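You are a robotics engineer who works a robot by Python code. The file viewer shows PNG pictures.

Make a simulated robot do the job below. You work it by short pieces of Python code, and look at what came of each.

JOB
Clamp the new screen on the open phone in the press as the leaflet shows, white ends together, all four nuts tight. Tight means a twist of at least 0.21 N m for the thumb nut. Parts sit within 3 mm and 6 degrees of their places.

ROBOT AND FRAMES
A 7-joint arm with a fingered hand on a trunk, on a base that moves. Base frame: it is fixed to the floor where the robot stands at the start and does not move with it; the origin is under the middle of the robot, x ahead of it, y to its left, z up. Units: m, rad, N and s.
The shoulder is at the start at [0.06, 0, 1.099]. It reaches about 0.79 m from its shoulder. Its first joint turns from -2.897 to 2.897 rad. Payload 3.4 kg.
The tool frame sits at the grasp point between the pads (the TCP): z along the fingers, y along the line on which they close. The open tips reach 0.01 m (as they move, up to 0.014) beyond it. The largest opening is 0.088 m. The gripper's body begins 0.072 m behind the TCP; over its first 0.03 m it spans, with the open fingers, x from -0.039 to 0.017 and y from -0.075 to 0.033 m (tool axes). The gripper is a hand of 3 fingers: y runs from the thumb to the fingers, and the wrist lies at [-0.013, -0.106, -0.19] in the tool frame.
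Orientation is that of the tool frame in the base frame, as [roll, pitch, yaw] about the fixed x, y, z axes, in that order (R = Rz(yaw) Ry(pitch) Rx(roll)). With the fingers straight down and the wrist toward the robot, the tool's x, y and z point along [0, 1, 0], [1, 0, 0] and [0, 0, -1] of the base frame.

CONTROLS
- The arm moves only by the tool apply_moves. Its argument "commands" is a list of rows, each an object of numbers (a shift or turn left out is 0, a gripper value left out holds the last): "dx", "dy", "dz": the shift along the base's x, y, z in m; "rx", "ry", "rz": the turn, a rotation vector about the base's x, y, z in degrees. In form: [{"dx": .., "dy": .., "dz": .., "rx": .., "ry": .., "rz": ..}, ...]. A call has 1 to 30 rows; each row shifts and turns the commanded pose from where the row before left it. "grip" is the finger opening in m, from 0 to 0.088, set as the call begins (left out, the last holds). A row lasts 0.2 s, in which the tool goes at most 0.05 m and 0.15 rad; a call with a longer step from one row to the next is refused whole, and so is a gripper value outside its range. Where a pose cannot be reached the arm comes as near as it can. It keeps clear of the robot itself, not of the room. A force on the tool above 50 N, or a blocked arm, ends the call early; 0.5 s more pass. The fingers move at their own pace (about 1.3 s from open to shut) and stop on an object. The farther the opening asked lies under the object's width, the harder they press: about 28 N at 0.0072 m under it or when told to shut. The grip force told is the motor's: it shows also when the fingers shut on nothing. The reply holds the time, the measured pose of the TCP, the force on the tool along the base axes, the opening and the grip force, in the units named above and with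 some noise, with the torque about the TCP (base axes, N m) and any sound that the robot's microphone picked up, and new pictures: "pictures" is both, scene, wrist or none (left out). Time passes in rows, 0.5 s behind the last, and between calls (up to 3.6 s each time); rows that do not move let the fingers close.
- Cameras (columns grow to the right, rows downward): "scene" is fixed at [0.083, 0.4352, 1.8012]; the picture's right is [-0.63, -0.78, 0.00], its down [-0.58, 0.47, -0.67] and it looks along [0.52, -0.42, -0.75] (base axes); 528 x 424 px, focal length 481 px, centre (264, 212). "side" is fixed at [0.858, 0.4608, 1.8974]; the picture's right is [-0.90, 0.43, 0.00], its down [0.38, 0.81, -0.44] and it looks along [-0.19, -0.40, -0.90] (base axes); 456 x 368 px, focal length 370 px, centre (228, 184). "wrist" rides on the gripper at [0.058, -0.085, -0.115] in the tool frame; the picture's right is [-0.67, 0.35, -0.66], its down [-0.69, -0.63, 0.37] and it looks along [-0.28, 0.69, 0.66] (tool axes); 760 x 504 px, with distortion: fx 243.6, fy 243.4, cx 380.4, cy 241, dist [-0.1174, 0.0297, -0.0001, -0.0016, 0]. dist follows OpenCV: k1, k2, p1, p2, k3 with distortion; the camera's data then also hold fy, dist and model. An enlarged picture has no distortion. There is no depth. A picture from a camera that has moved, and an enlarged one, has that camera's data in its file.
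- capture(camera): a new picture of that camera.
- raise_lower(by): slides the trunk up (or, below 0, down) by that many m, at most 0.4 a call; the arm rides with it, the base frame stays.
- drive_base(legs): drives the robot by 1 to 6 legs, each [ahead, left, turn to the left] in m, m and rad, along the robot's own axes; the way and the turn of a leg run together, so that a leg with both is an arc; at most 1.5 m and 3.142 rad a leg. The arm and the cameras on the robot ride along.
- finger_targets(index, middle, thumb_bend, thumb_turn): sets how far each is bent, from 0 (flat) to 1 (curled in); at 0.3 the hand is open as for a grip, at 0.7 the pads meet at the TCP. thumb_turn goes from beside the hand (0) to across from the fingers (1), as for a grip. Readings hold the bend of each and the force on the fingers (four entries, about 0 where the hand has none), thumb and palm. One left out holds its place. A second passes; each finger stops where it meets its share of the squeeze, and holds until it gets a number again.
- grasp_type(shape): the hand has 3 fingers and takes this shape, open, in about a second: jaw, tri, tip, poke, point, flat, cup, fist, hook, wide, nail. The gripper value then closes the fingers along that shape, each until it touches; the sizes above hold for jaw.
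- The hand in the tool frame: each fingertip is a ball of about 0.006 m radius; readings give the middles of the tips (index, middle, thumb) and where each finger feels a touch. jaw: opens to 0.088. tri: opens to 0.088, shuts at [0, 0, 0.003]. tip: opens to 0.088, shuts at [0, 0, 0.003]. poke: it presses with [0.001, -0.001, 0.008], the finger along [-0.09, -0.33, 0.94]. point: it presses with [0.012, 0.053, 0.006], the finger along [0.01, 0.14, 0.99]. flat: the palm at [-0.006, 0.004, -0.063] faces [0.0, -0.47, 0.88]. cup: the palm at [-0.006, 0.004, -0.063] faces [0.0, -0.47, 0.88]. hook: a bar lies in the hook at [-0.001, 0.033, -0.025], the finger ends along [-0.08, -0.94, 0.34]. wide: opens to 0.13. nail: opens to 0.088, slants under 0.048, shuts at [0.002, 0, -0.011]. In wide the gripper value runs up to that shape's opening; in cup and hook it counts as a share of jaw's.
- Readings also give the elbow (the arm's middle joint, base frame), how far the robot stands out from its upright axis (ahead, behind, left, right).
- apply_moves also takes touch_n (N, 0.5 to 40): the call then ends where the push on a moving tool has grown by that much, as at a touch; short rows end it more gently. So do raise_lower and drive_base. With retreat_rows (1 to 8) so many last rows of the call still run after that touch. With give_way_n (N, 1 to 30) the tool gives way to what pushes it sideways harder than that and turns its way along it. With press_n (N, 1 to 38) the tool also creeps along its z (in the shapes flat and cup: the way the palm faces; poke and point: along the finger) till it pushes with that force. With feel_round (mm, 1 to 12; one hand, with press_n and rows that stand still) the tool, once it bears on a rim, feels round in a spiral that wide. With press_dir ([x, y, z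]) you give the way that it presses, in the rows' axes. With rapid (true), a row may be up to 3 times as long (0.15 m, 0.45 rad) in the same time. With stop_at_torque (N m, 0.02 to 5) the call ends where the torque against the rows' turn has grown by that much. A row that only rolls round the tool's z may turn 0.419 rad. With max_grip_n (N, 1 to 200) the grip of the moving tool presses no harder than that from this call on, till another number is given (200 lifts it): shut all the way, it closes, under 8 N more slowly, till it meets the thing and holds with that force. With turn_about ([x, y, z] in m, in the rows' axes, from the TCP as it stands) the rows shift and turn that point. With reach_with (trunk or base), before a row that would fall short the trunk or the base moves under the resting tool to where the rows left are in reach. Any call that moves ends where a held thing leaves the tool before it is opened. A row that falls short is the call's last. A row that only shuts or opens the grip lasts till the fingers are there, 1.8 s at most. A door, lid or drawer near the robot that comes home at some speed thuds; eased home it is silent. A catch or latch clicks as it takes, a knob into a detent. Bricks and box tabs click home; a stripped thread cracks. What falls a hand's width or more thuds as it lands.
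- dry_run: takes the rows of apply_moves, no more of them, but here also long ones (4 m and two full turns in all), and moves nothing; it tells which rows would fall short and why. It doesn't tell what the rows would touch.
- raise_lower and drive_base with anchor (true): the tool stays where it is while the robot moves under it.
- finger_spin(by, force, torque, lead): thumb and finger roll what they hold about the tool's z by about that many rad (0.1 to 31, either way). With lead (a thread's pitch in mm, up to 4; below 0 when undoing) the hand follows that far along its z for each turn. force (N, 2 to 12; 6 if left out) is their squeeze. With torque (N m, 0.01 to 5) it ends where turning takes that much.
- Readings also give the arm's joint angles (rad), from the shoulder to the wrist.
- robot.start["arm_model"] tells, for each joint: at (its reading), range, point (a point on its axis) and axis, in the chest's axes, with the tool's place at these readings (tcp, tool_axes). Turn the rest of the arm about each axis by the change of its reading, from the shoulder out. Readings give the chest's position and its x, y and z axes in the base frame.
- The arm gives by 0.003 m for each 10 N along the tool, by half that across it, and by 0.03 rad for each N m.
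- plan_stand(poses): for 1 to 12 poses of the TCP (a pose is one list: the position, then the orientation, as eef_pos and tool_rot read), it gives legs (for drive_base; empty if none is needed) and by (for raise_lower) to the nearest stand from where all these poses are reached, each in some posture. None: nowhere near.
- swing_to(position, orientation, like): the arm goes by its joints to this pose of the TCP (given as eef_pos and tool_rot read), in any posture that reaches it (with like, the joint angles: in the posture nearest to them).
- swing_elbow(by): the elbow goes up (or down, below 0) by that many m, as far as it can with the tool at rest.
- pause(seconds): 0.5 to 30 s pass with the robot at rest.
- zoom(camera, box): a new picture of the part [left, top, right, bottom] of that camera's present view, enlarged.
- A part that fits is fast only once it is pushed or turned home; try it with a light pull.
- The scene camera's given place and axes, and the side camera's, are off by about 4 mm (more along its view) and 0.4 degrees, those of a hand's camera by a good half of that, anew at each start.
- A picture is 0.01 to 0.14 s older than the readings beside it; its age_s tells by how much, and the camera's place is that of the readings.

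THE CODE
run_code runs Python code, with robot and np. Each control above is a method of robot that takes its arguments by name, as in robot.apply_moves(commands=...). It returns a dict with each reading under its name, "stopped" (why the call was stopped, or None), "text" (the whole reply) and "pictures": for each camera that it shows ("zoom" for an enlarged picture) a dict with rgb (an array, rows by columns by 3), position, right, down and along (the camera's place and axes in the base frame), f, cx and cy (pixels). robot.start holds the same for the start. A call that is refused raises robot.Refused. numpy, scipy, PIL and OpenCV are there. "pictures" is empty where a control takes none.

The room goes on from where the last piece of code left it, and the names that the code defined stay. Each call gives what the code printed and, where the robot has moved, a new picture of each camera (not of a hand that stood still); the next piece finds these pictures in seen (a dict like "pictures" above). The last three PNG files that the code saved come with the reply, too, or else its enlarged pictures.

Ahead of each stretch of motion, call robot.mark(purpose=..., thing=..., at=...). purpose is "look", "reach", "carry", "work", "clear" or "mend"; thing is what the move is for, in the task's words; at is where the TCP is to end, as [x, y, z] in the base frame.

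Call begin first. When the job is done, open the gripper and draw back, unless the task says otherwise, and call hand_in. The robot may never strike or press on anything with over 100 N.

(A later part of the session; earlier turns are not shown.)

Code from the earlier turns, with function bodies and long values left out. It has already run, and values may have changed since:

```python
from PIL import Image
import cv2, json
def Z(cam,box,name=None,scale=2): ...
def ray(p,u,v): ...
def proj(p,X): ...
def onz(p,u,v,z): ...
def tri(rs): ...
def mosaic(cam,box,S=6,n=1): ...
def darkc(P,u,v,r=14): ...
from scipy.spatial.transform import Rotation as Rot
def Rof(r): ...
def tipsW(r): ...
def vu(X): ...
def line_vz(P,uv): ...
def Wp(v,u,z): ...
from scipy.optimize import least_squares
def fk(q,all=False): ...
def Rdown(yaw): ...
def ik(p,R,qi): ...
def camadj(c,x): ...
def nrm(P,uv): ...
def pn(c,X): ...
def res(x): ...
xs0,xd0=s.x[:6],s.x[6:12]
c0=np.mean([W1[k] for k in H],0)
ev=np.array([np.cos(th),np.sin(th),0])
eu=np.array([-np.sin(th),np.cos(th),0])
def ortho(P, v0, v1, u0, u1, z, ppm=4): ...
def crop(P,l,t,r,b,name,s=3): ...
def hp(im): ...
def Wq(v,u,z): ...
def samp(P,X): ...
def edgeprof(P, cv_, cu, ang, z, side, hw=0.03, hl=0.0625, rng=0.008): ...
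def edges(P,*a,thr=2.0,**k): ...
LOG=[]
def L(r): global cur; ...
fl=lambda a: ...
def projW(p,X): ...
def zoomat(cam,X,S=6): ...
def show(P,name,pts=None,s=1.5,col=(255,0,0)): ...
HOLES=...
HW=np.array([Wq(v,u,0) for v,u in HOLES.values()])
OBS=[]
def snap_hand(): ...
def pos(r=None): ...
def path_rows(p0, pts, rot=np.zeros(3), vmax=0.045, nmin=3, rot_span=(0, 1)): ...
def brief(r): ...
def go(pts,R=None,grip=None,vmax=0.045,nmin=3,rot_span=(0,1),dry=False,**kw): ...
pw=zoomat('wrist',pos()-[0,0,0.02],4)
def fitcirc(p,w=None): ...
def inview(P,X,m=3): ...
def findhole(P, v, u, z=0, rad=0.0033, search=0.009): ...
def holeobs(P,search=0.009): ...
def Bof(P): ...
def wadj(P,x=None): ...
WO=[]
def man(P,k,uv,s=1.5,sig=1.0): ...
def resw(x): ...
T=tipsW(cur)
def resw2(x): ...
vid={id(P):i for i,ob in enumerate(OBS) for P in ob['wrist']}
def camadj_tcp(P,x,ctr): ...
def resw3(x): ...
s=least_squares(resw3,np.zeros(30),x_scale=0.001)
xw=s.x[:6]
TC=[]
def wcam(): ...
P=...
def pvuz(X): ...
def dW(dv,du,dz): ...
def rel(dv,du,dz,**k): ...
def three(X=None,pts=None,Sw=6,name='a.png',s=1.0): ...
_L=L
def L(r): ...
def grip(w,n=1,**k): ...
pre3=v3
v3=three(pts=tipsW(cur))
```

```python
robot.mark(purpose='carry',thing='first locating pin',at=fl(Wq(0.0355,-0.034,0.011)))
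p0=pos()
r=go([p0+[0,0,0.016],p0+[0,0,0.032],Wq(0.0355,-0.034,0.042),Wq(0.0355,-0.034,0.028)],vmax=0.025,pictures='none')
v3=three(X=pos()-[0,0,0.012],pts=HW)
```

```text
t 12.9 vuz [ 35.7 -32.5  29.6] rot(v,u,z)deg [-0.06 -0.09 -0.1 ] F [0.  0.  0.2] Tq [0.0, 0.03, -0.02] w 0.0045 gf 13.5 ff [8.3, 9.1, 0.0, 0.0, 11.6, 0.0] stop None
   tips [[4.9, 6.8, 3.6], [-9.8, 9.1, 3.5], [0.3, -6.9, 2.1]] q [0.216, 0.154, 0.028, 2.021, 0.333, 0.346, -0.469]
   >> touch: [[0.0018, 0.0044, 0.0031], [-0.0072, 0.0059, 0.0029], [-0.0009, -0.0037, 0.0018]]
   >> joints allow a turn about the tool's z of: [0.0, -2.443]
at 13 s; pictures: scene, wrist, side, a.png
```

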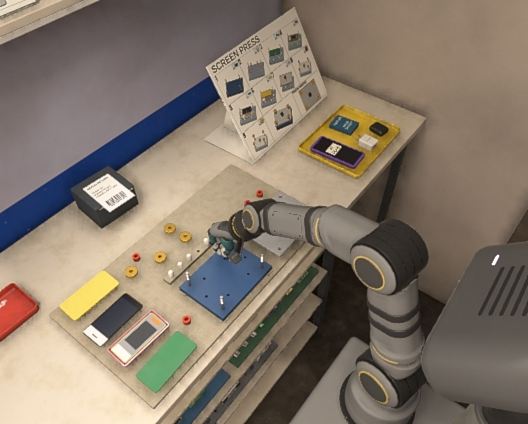

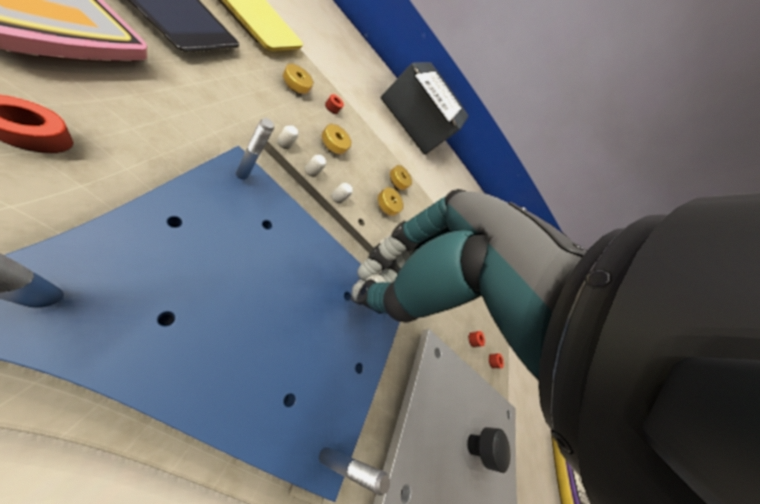

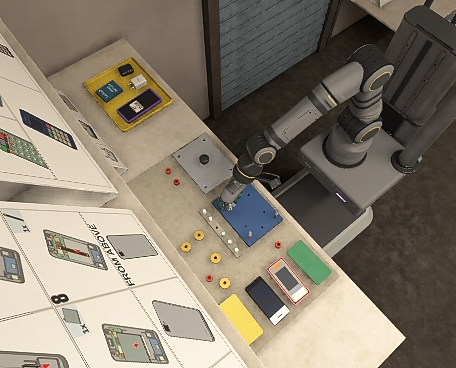

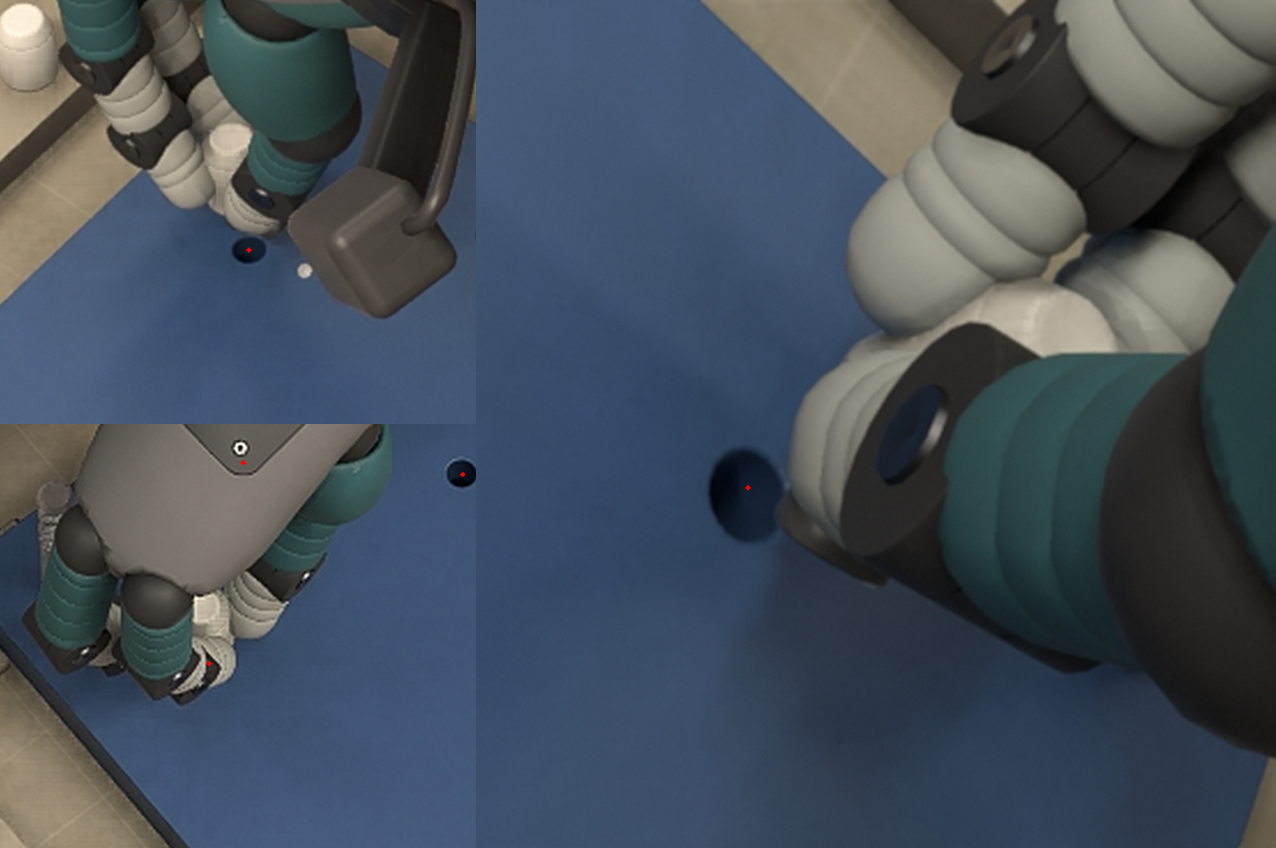

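```python
def ring(c,ax,r,n=72):
    ax=np.asarray(ax,float)/np.linalg.norm(ax);a=np.cross(ax,eu);a/=np.linalg.norm(a);b=np.cross(ax,a);t=np.linspace(0,2*np.pi,n)
    return c+r*(np.cos(t)[:,None]*a+np.sin(t)[:,None]*b)
def view(P,X,half,size=600,lines=(),col=(255,0,0)):
    # magnified square view round the 3-D point X, half = half width in m
    q=proj(P,X);z=(X-P['position'])@P['along'];hp_=half*P['f']/z;s=size/(2*hp_)
    M=np.array([[s,0,size/2-s*q[0]],[0,s,size/2-s*q[1]]])
    im=cv2.warpAffine(P['rgb'],M,(size,size),flags=cv2.INTER_CUBIC)
    Q=dict(P);Q['f']=P['f']*s;Q['cx']=P['cx']*s+M[0,2];Q['cy']=P['cy']*s+M[1,2];Q['rgb']=im.copy()
    for ln in lines:
        cv2.polylines(im,[np.round(proj(Q,ln)*16).astype(np.int32)],False,col,1,cv2.LINE_AA,4)
    return im,Q
def pinmodel(top,ax=(0,0,1),stem=0.008):
    ax=np.array(ax,float)/np.linalg.norm(ax)
    return [ring(top,ax,0.0042),ring(top-0.0045*ax,ax,0.006),ring(top-0.0165*ax,ax,0.006)]+([ring(top-(0.0165+stem)*ax,ax,0.003)] if stem else [])
def pnp(Ps,extra=(),sp=0.0005,sr=0.0012,verbose=True,search=0.005):
    # Ps: corrected wrist pictures of one standstill -> small correction of that pose
    ob=[(P,Wq(*X),n,0.3e-3) for P in Ps for k,X,n,f in holeobs(P,search)]+list(extra)
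    f=lambda x:np.concatenate([(pn(camadj(P,x),X)-n)/s for P,X,n,s in ob]+[x[:3]/sp,x[3:]/sr])
    s=least_squares(f,np.zeros(6),x_scale=0.001,loss='soft_l1')
    if verbose: print('pnp',len(ob),np.round(s.x*1000,2),'cost',round(s.cost,1))
    return s.x
def wide():
    return [wadj(robot.zoom(camera='wrist',box=b)['pictures']['zoom']) for b in([130,170,383,338],[220,290,473,458])]
Pw=wide();xp=pnp(Pw)
def tcpv(P):
    # tool place from the (corrected) wrist camera
    return P['position']-Bof(P)@tcam
Rtc=np.mean([Rof(r).T@Bof(wadj(r['wc'])) for r in LOG if 'wc' in r]+[Rof(ob['r']).T@Bof(wadj(ob['wrist'][0])) for ob in OBS],0)
U_,_,V_=np.linalg.svd(Rtc);Rtc=U_@V_
tcam=Rtc.T@np.mean(TC,0)+xw[:3]
w=camadj(v3[2],xp)
print('tcp by camera',pvuz(tcpv(w))*1000,'raw',pvuz(tcpv(v3[2]))*1000,'before',pvuz(tcpv(pre3[2]))*1000)
t=Wq(0.10295,-0.015,0.0126)
ims=[view(P,t-[0,0,0.008],0.014,420,pinmodel(t,stem=0))[0] for P in pre3]
t=Wq(0.038,-0.0345,0.035)
VV=[view(P,t-[0,0,0.008],0.014,420,pinmodel(t)) for P in (v3[0],v3[1],w)]
Image.fromarray(np.vstack([np.hstack(ims),np.hstack([x[0] for x in VV])])).save('a.png')
```

```text
pnp 6 [-0.5   0.87  0.83 -0.87 -2.33 -2.04] cost 8.2
tcp by camera [ 35.2686 -32.8802  28.1546] raw [ 35.4374 -33.5072  27.0735] before [103.3308 -12.6481   8.1659]
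at 13 s; pictures: a.png
```

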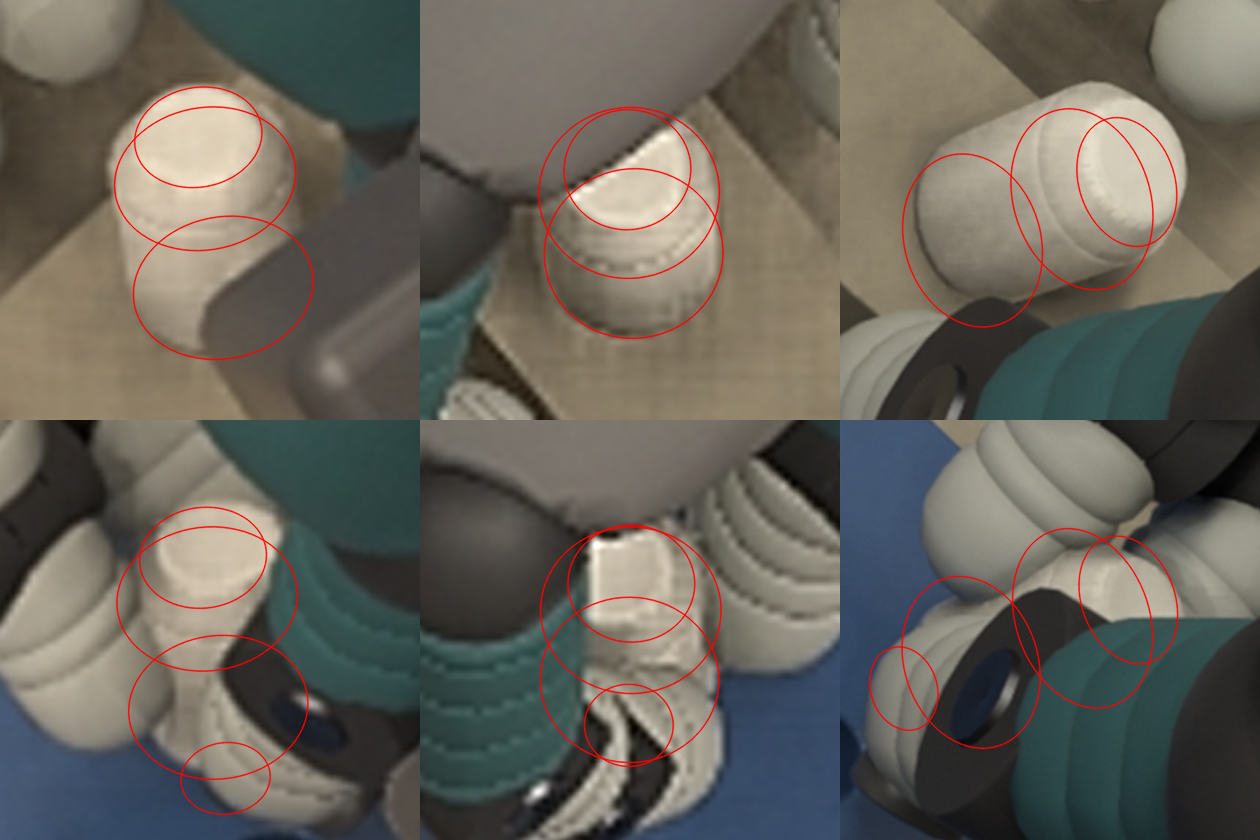

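```python
def rows_of(*ds):
    out=[]
    for d in ds:
        w=dW(*d[:3]);out.append(dict(dx=float(w[0]),dy=float(w[1]),dz=float(w[2])))
    return out
def mv(*ds,**k):
    k.setdefault('pictures','none')
    r=L(robot.apply_moves(commands=rows_of(*ds),**k));brief(r);return r
r=mv((-0.0002,-0.0007,-0.003),(0,0,-0.004),(0,0,-0.003),(0,0,-0.003),(0,0,-0.003),(0,0,-0.0025),touch_n=4)
v3=three(X=pos()-[0,0,0.006],pts=HW)
Pw=wide();xp=pnp(Pw,sp=0.0008,sr=0.002);print(pvuz(tcpv(camadj(Pw[0],xp)))*1000)
```

```text
t 14.7 vuz [ 34.4 -34.3  15.4] rot(v,u,z)deg [-0.06  0.09 -0.1 ] F [ 0.1  0.4 -0.1] Tq [-0.01, 0.01, 0.02] w 0.0055 gf 14.1 ff [7.2, 9.7, 0.0, 0.0, 12.3, 0.0] stop stopped in row 6: the force on the tool changed by as much as was asked; the commanded pose now lies on the row's line, as far along as the tool got
   tips [[5.6, 5.9, 2.1], [-8.4, 9.1, 3.4], [1.0, -7.6, 2.1]] q [0.232, 0.182, 0.042, 2.032, 0.365, 0.311, -0.508]
   >> touch: [[0.0037, 0.0033, 0.0016], [-0.007, 0.0067, 0.0023], [-0.0008, -0.0036, 0.002]]
   >> joints allow a turn about the tool's z of: [0.0, -2.443]
   >> stopped in row 6: the force on the tool changed by as much as was asked; the commanded pose now lies on the row's line, as far along as the tool got
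pnp 5 [ 0.46  0.09 -1.71 -0.7  -2.21 -2.23] cost 4.9
[ 35.2562 -34.0558  15.2871]
at 15 s; pictures: scene, wrist, side, a.png
```

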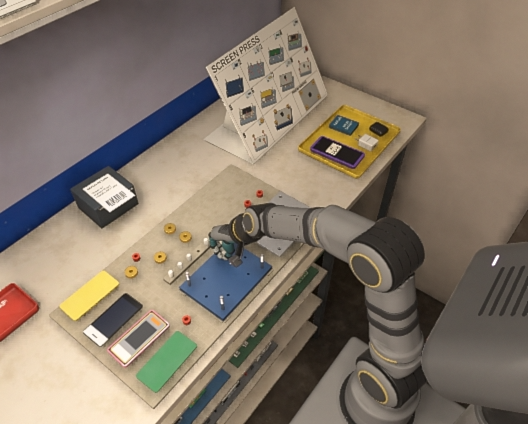

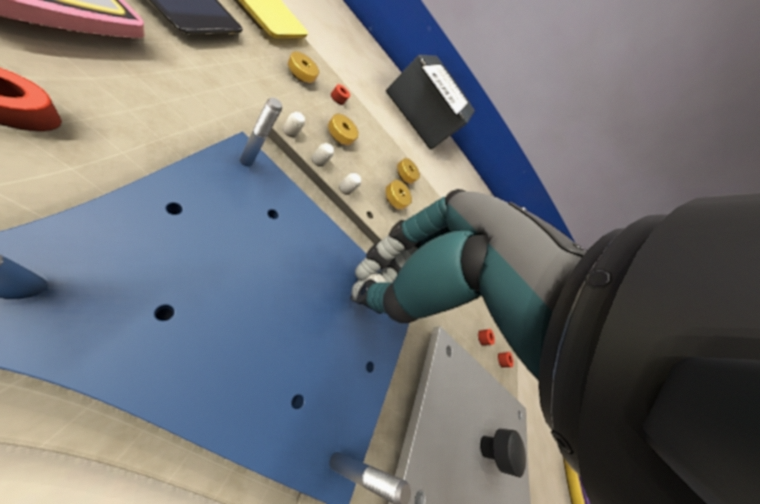

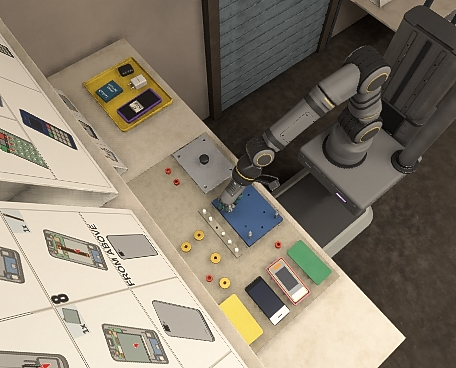

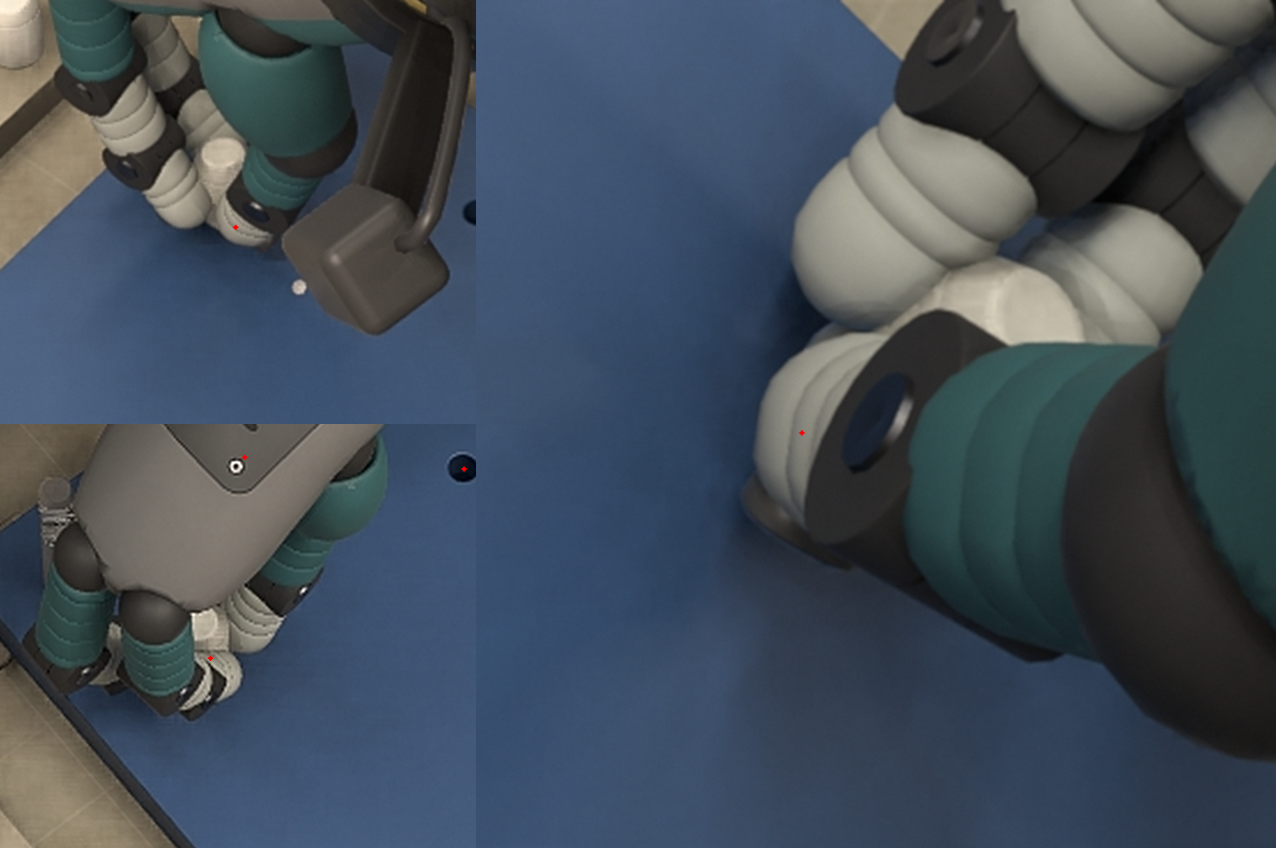

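```python
acc=[robot.zoom(camera='scene',box=[220,15,308,86])['pictures']['zoom'] for i in range(6)]
P=acc[0];im=np.mean([a['rgb'] for a in acc],0).astype(np.uint8)
q=(np.array([257.5,49])-[264,212])/480.9*P['f']+[P['cx'],P['cy']];print(q)
x,y=int(q[0]),int(q[1])
A=cv2.resize(im[y-35:y+35,x-35:x+35],(420,420),interpolation=cv2.INTER_CUBIC)
B=cv2.resize(im[y+60:y+200,x-75:x+65],(420,420),interpolation=cv2.INTER_CUBIC)
w=camadj(v3[2],xp)
t=Wq(0.0375,-0.0355,0.023)
VV=[view(P,t-[0,0,0.008],0.014,420,pinmodel(t,ax=dW(0.06,0.03,1))+[ring(Wq(0.036,-0.036,0),(0,0,1),0.0033)]) for P in (v3[0],v3[1],w)]
Image.fromarray(np.vstack([np.hstack([A,B,B*0]),np.hstack([x[0] for x in VV])])).save('a.png')
```

```text
[225.1852 203.1436]
at 15 s; pictures: a.png
```

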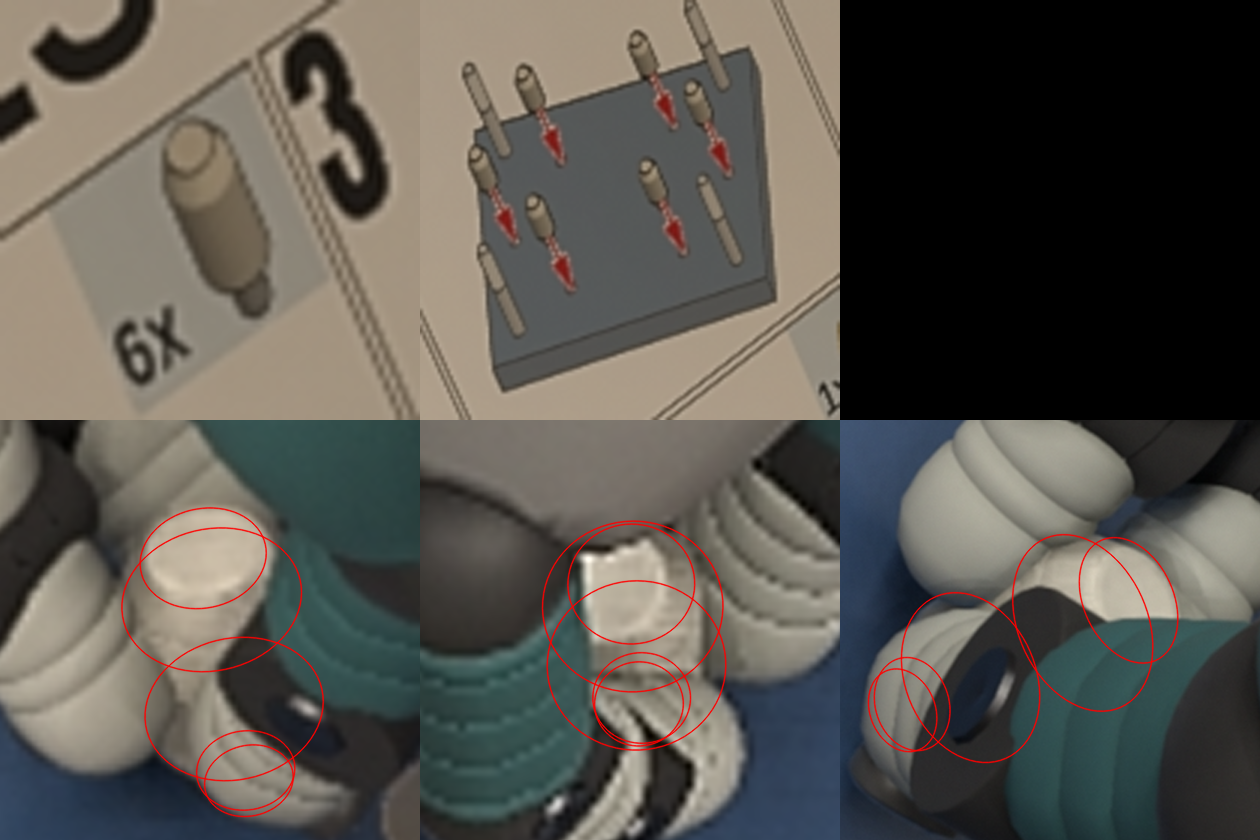

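```python
def zavg(cam,X,S=6,n=4):
    ps=[zoomat(cam,X,S) for i in range(n)];P=dict(ps[0]);P['rgb']=np.mean([p['rgb'] for p in ps],0).astype(np.uint8)
    return camadj(P,xs0) if cam=='scene' else camadj(P,xd0) if cam=='side' else wadj(P)
X=t-[0,0,0.008]
PS,PD,PW=zavg('scene',X),zavg('side',X),camadj(zavg('wrist',X),xp)
def stretch(im): 
    g=im.astype(np.float32);return np.clip((g-90)*1.9,0,255).astype(np.uint8)
VV=[view(P,X,0.013,600) for P in (PS,PD,PW)]
Image.fromarray(np.hstack([stretch(x[0]) for x in VV])).save('a.png')
```

```text
at 15 s; pictures: a.png
```

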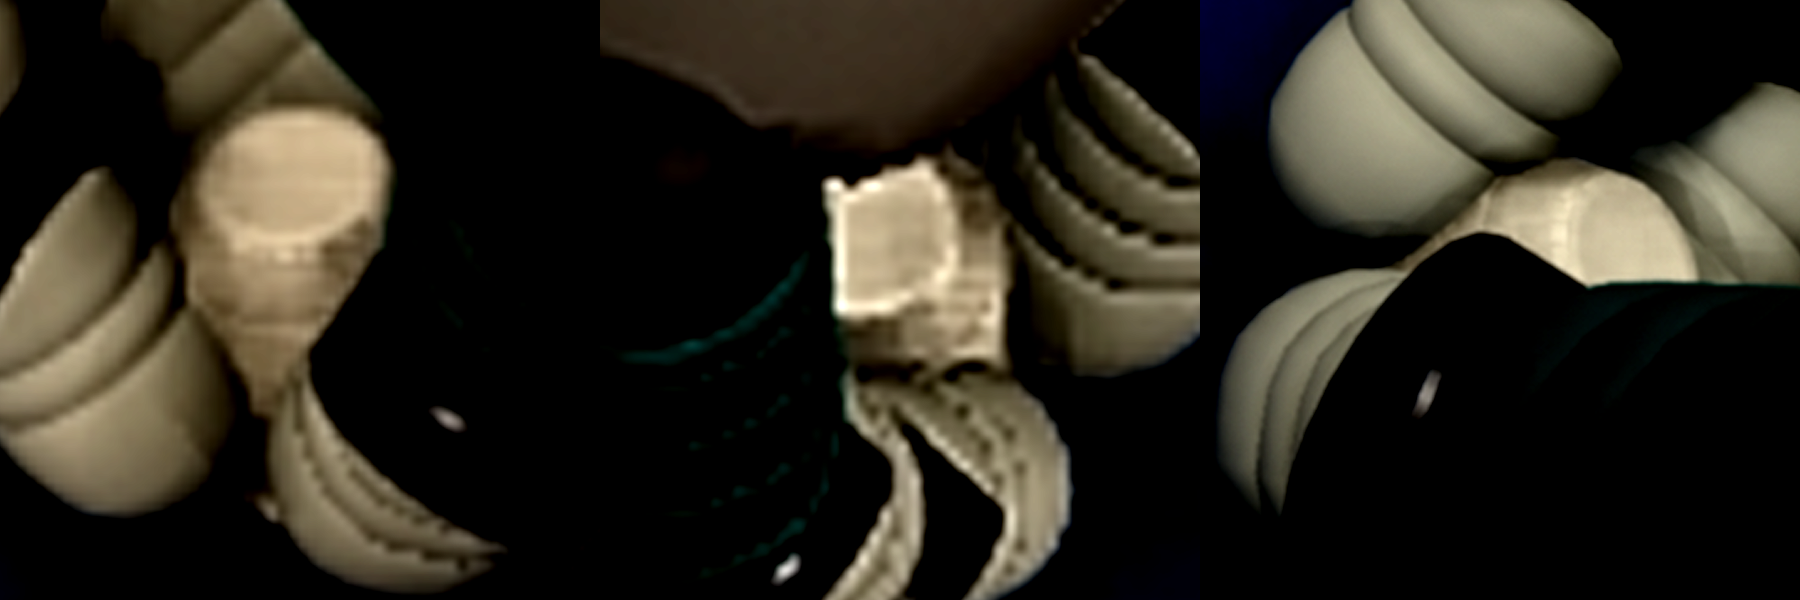

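```python
def dist_ring(Q,pts,c,ax,r):
    R_=proj(Q,ring(c,ax,r,240));out=[]
    ctr=R_.mean(0)
    for p in pts:
        d=R_[1:]-R_[:-1];tt=np.clip(((p-R_[:-1])*d).sum(1)/(d*d).sum(1),0,1);F=R_[:-1]+tt[:,None]*d
        e=np.linalg.norm(F-p,axis=1);i=e.argmin();out.append(e[i]*np.sign(np.linalg.norm(p-ctr)-np.linalg.norm(F[i]-ctr)))
    return np.array(out)
def dist_cyl(Q,pts,c,ax,r):
    out=[]
    for p in pts:
        o,d=ray(Q,*p);n=np.cross(d,ax);n/=np.linalg.norm(n);out.append((abs((o-c)@n)-r)*Q['f']/((c-o)@Q['along']))
    return np.array(out)
QS,QD,QW=[x[1] for x in VV]
A=np.array
def fpin(x):
    top=Wq(*x[:3]);ax=dW(x[3],x[4],1);ax/=np.linalg.norm(ax);rt=x[5]
    return np.r_[dist_ring(QS,A([(200,185),(385,170),(300,110),(285,245)]),top,ax,rt),
      dist_ring(QD,A([(355,230),(335,290),(280,313),(330,175)]),top,ax,rt),
      dist_ring(QW,A([(370,220),(385,180),(420,170),(470,210),(495,275),(380,280)]),top,ax,rt),
      dist_cyl(QD,A([(407,230),(403,300),(402,355)]),top,ax,0.006),dist_cyl(QS,A([(172,225)]),top,ax,0.006),
      dist_ring(QS,A([(245,497),(280,520)]),top-0.0165*ax,ax,0.006),dist_ring(QW,A([(300,178),(370,158)]),top-0.0045*ax,ax,0.006),x[3:5]*30]
s=least_squares(fpin,[0.0375,-0.0355,0.023,0.03,0,0.0042],x_scale=[1e-3]*3+[0.05,0.05,1e-3],diff_step=1e-3);x=s.x;print(x*1000,np.round(s.fun))
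top=Wq(*x[:3]);ax=dW(x[3],x[4],1);ax/=np.linalg.norm(ax);print('stem tip',pvuz(top-0.023*ax)*1000)
V2=[view(P,X,0.013,500,pinmodel(top,ax,0.0065)+[ring(Wq(0.036,-0.036,0),(0,0,1),0.0033)]) for P in (PS,PD,PW)]
Image.fromarray(np.hstack([x[0] for x in V2])).save('a.png')
```

```text
[ 38.4552 -36.8001  21.8902  25.732    6.2116   3.8522] [  4.   2.  -7.  -0.   1.   6.   1.  -2.  -4.   4.   5.  -3.  -4.  -9.   3.  -2.  -4. -12.  -2.   8. -10.   6.   1.   0.]
stem tip [ 37.8635 -36.9429  -1.1018]
at 15 s; pictures: a.png
```

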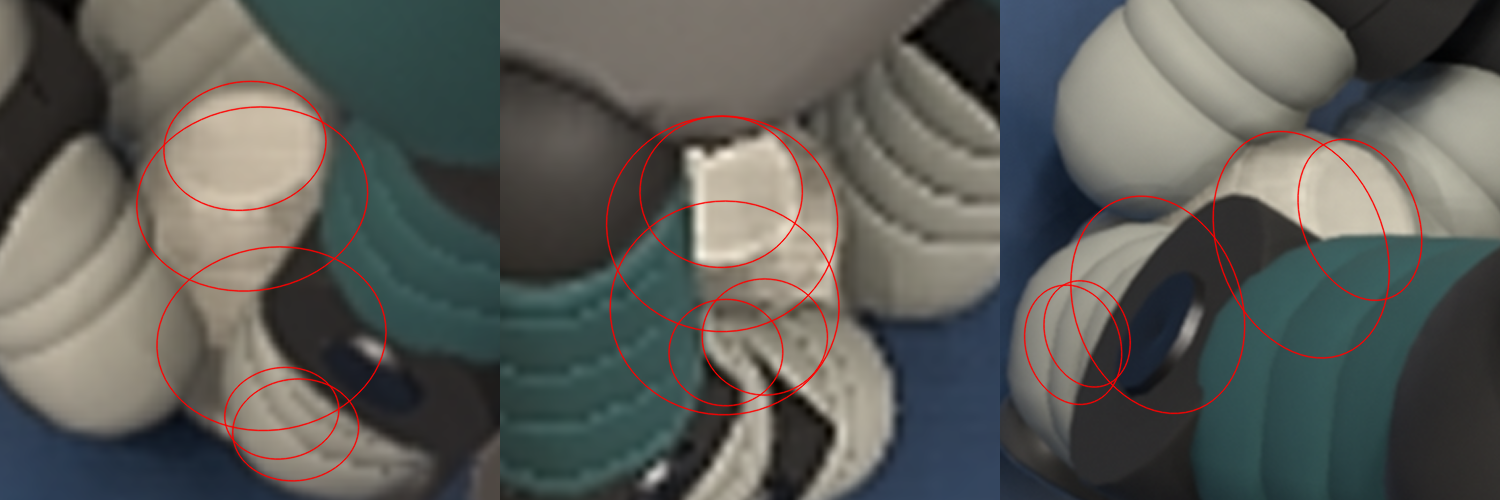

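```python
r=mv((-0.001,0.0005,0.0006),(-0.0009,0.0004,0),(0,0,-0.0015),(0,0,-0.002),(0,0,-0.002),(0,0,-0.002),touch_n=4)
def where(verbose=True):
    global xp
    Pw=wide();xp=pnp(Pw,sp=0.0008,sr=0.002,verbose=verbose);X=tcpv(camadj(Pw[0],xp))
    print('tcp by camera',np.round(pvuz(X)*1000,2));return X
where()
def pinview(t,hole,ax=(0,0,1),name='a.png',half=0.015):
    X=t-[0,0,0.008]
    Ps=zavg('scene',X,n=2),zavg('side',X,n=2),camadj(zavg('wrist',X,n=1),xp)
    V2=[view(P,X,half,480,pinmodel(t,ax,0.006)+[ring(Wq(*hole,0),(0,0,1),0.0033)]) for P in Ps]
    Image.fromarray(np.hstack([x[0] for x in V2])).save(name);return [x[1] for x in V2]
Qs=pinview(Wq(0.036,-0.036,0.016),HOLES['h_xm'])
```

```text
t 16.4 vuz [ 34.2 -32.7  17.3] rot(v,u,z)deg [-0.11 -0.03 -0.1 ] F [ 1.9 -1.   0. ] Tq [-0.02, 0.04, -0.01] w 0.0055 gf 14.5 ff [6.9, 10.6, 0.0, 0.0, 10.8, 0.0] stop stopped in row 6: the force on the tool changed by as much as was asked; the commanded pose now lies on the row's line, as far along as the tool got
   tips [[5.9, 4.9, 1.9], [-8.4, 9.1, 3.4], [-0.8, -7.4, 1.5]] q [0.23, 0.175, 0.042, 2.042, 0.365, 0.305, -0.506]
   >> touch: [[0.0024, 0.0042, 0.0015], [-0.0067, 0.007, 0.0031], [-0.0011, -0.0046, 0.0019]]
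   >> joints allow a turn about the tool's z of: [0.0, -2.618]
   >> stopped in row 6: the force on the tool changed by as much as was asked; the commanded pose now lies on the row's line, as far along as the tool got
pnp 5 [-0.81 -0.76 -1.36 -1.   -0.84 -1.88] cost 4.4
tcp by camera [ 34.21 -33.1   14.88]
at 16 s; pictures: scene, wrist, side, a.png
```

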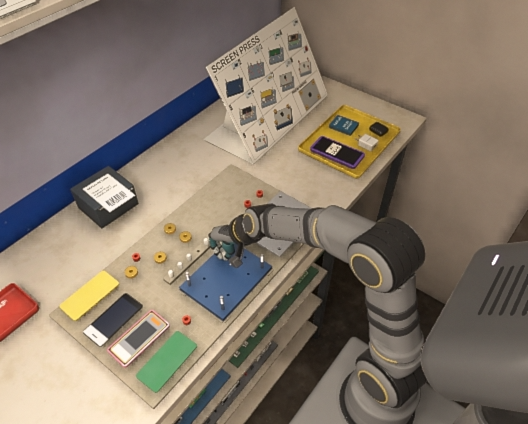

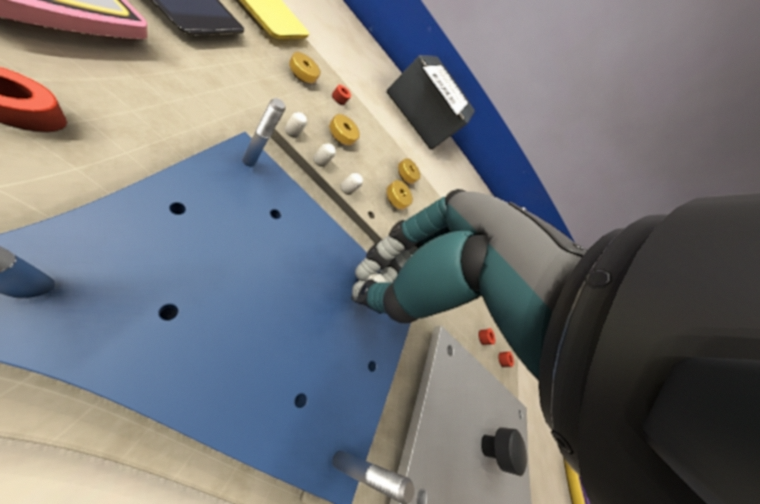

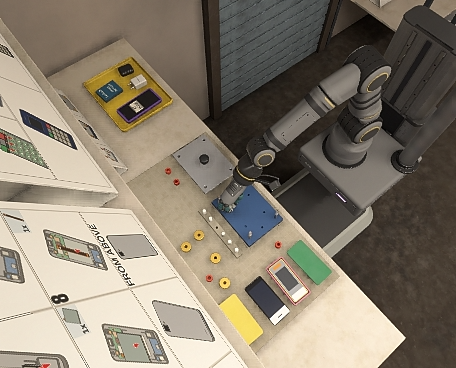

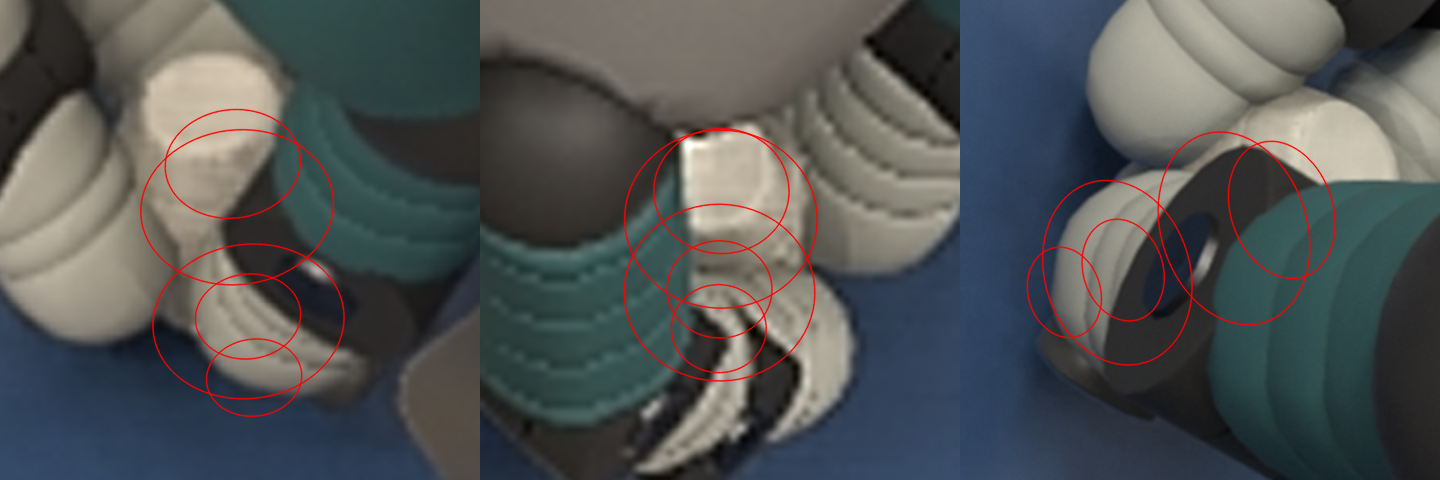

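```python
robot.mark(purpose='work',thing='first locating pin',at=fl(Wq(0.0345,-0.0335,0.009)))
r=mv((0,0,0),(0,0,0),(0,0,0),press_n=12,feel_round=2)
where()
Qs=pinview(Wq(0.036,-0.036,0.016),HOLES['h_xm'])
```

```text
t 19.6 vuz [ 34.2 -33.9   9.7] rot(v,u,z)deg [-0.11 -0.09 -0.1 ] F [-1.8  0.1  2.7] Tq [-0.02, 0.0, 0.02] w 0.0042 gf 14.1 ff [4.3, 8.6, 0.0, 0.0, 11.8, 0.0] stop stopped in row 3: it sank and bears again, or is held from two sides; the commanded pose is now the measured one
   tips [[6.6, 3.9, 2.1], [-10.9, 7.9, 1.5], [1.0, -6.2, 1.9]] q [0.239, 0.187, 0.051, 2.046, 0.38, 0.288, -0.524]
   >> mean force: [0.27, -0.32, 5.7]
   >> touch: [[0.0022, 0.0038, 0.0018], [-0.0074, 0.0065, 0.003], [-0.0009, -0.0031, 0.0023]]
   >> joints allow a turn about the tool's z of: [0.0, -2.618]
   >> the tool went since the first touch: [0.0, 0.0005, -0.0039]
   >> heard: snap
   >> stopped in row 3: it sank and bears again, or is held from two sides; the commanded pose is now the measured one
pnp 5 [ 0.05 -0.99  0.19 -1.77 -0.59 -0.85] cost 3.5
tcp by camera [ 34.21 -32.93   9.76]
at 20 s; pictures: scene, wrist, side, a.png
```

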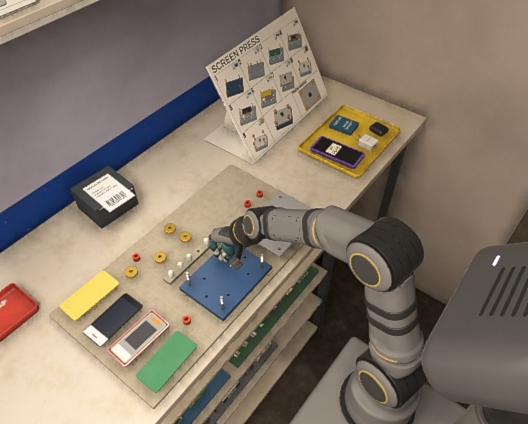

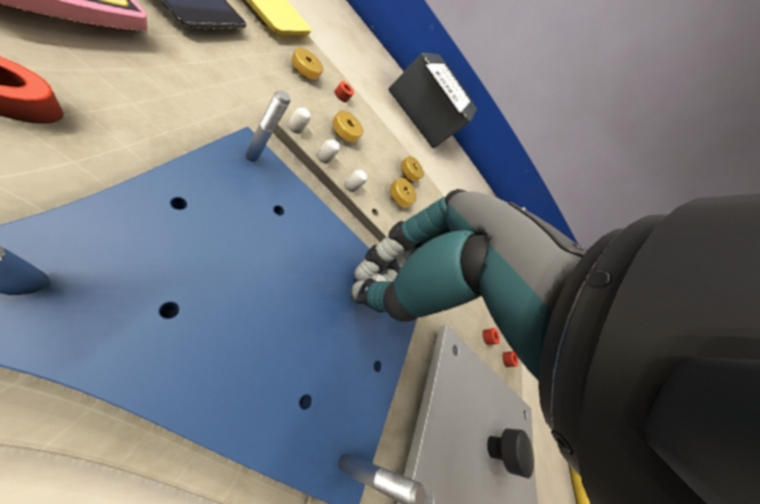

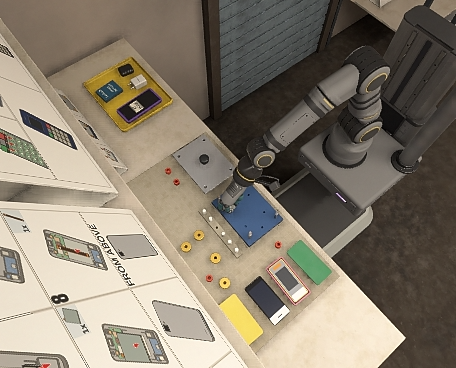

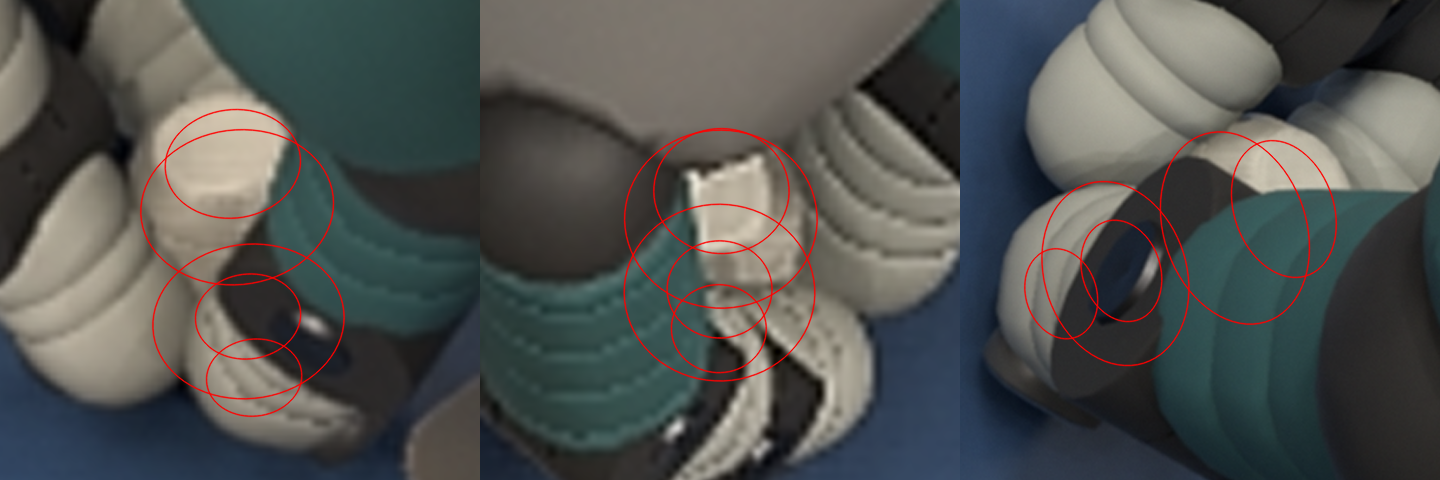

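```python
r=mv((0,0,0.001),(0,0,0.001),(0,0,0.0005),(0,0,0),(0,0,0))
where()
Qs=pinview(Wq(0.036,-0.036,0.016),HOLES['h_xm'])
```

```text
t 20.6 vuz [ 34.1 -34.   10.1] rot(v,u,z)deg [-0.06 -0.09 -0.1 ] F [-0.5  1.5 -2.3] Tq [-0.01, 0.04, 0.03] w 0.0042 gf 14.1 ff [4.6, 8.3, 0.0, 0.0, 11.6, 0.1] stop None
   tips [[6.6, 3.9, 2.1], [-10.9, 7.9, 1.5], [1.0, -6.2, 1.9]] q [0.241, 0.185, 0.052, 2.047, 0.382, 0.288, -0.527]
   >> mean force: [-1.66, 0.32, -1.3]
   >> touch: [[0.0023, 0.0032, 0.0025], [-0.0076, 0.0059, 0.0022], [-0.001, -0.0033, 0.0013]]
   >> joints allow a turn about the tool's z of: [0.0, -2.618]
pnp 5 [-0.03 -0.8   0.1  -1.69 -0.81 -0.68] cost 3.2
tcp by camera [ 34.17 -32.78  10.06]
at 21 s; pictures: scene, wrist, side, a.png
```

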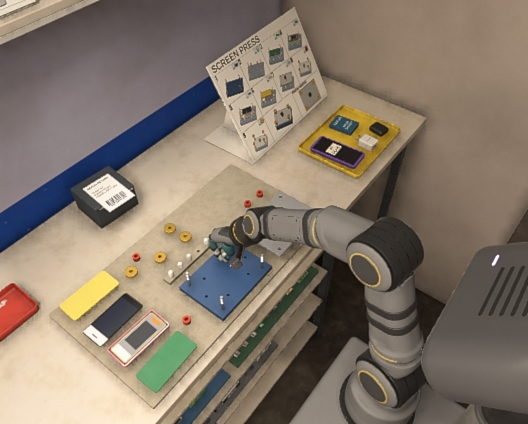

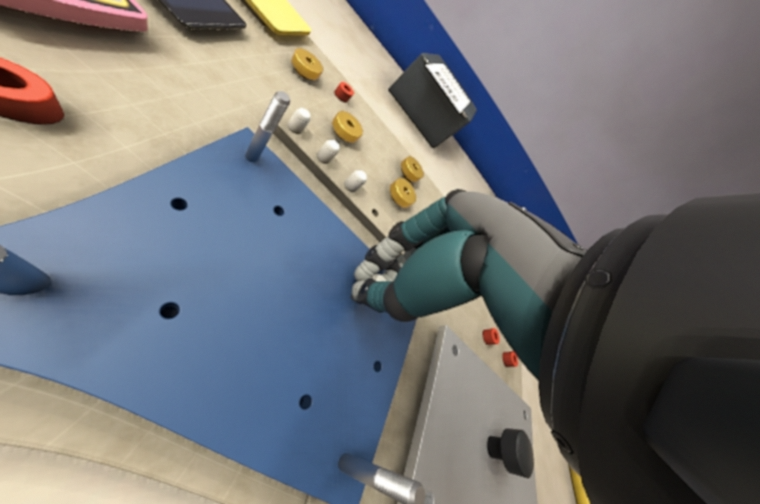

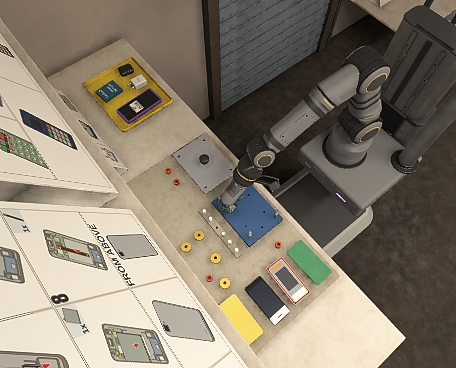

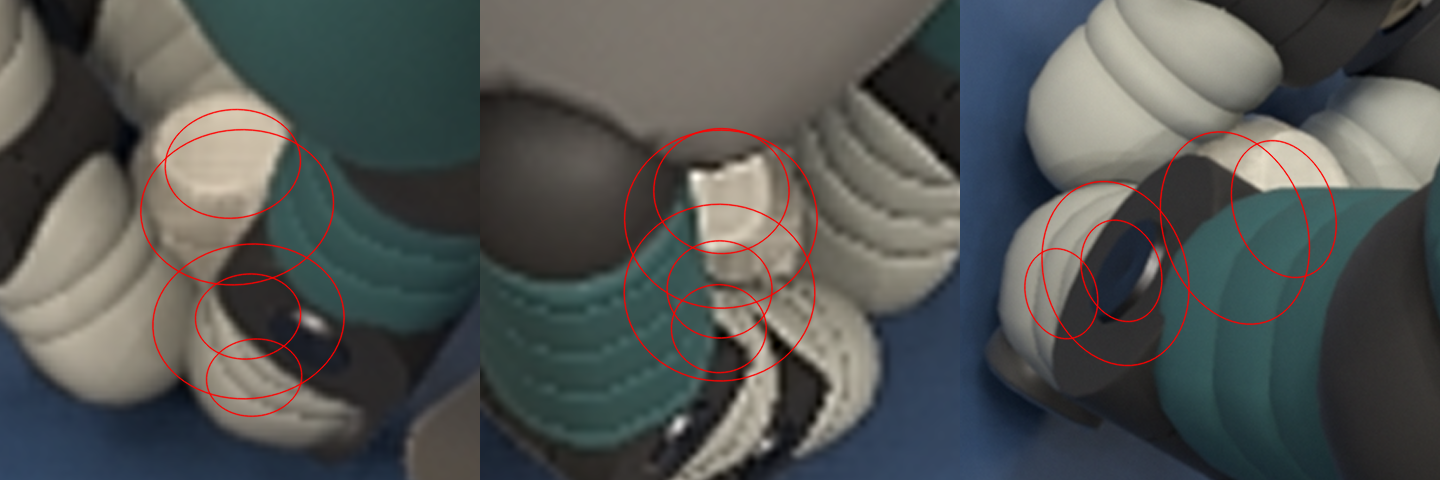

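```python
S2,D2=camadj(OBS[2]['fixed'][0],xs0),camadj(OBS[2]['fixed'][1],xd0);W2=wadj(OBS[2]['wrist'][4])
R2=Rof(OBS[2]['r']);p2=pos(OBS[2]['r'])
def tl(*o):
    X,e=tri([ray(P,u/s,v/s) for P,u,v,s in o]);return np.round(R2.T@(X-p2)*1000,1),round(e[0]*1000,1)
print('idxPIPcap',tl((S2,353,305,2),(D2,397,441,2)))
print('idxDIPcap',tl((S2,394,376,2),(W2,742,66,1.5),(D2,405,457,2)))
print('idxMCP',tl((S2,367,172,2),(D2,396,360,2)))
print('midMCP',tl((S2,418,100,2),(D2,333,297,2)))
print('thIPcap',tl((D2,582,285,2),(W2,598,472,1.5)))
print('thMCP',tl((D2,566,245,2),(W2,860,505,1.5)))
print('thenar',tl((D2,572,215,2),(S2,578,305,2)))
def onplane(P,u,v,z):
    o,d=ray(P,u/2,v/2);X=o+d*(p2[2]+z-o[2])/d[2];return np.round(R2.T@(X-p2)*1000,1)
print('midPIP outer',onplane(D2,253,385,0.022),onplane(D2,292,432,0.022),'idxPIP outer',onplane(D2,335,410,0.022),onplane(D2,375,460,0.022))
print('thumb back',onplane(D2,621,220,0.05),onplane(D2,602,270,0.014))
```

```text
idxPIPcap (array([ 14.9,  30.7, -29.5]), np.float64(0.1))
idxDIPcap (array([11.3, 27.4, -7.1]), np.float64(0.1))
idxMCP (array([ 10.3,  26.1, -66.3]), np.float64(1.0))
midMCP (array([ -7.8,  28.8, -69.5]), np.float64(0.0))
thIPcap (array([  6.8, -28.6, -14.5]), np.float64(0.2))
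thMCP (array([  0.3, -28.2, -36.7]), np.float64(3.8))
thenar (array([  7.5, -25.4, -63.5]), np.float64(0.2))
midPIP outer [-18.3  46.8 -22. ] [ -3.8  46.6 -22. ] idxPIP outer [ -1.9  35.8 -22. ] [ 13.2  36.  -22. ]
thumb back [ 11.2 -36.5 -50. ] [  6.9 -34.6 -14. ]
at 21 s; pictures: none, as the robot has not moved
```

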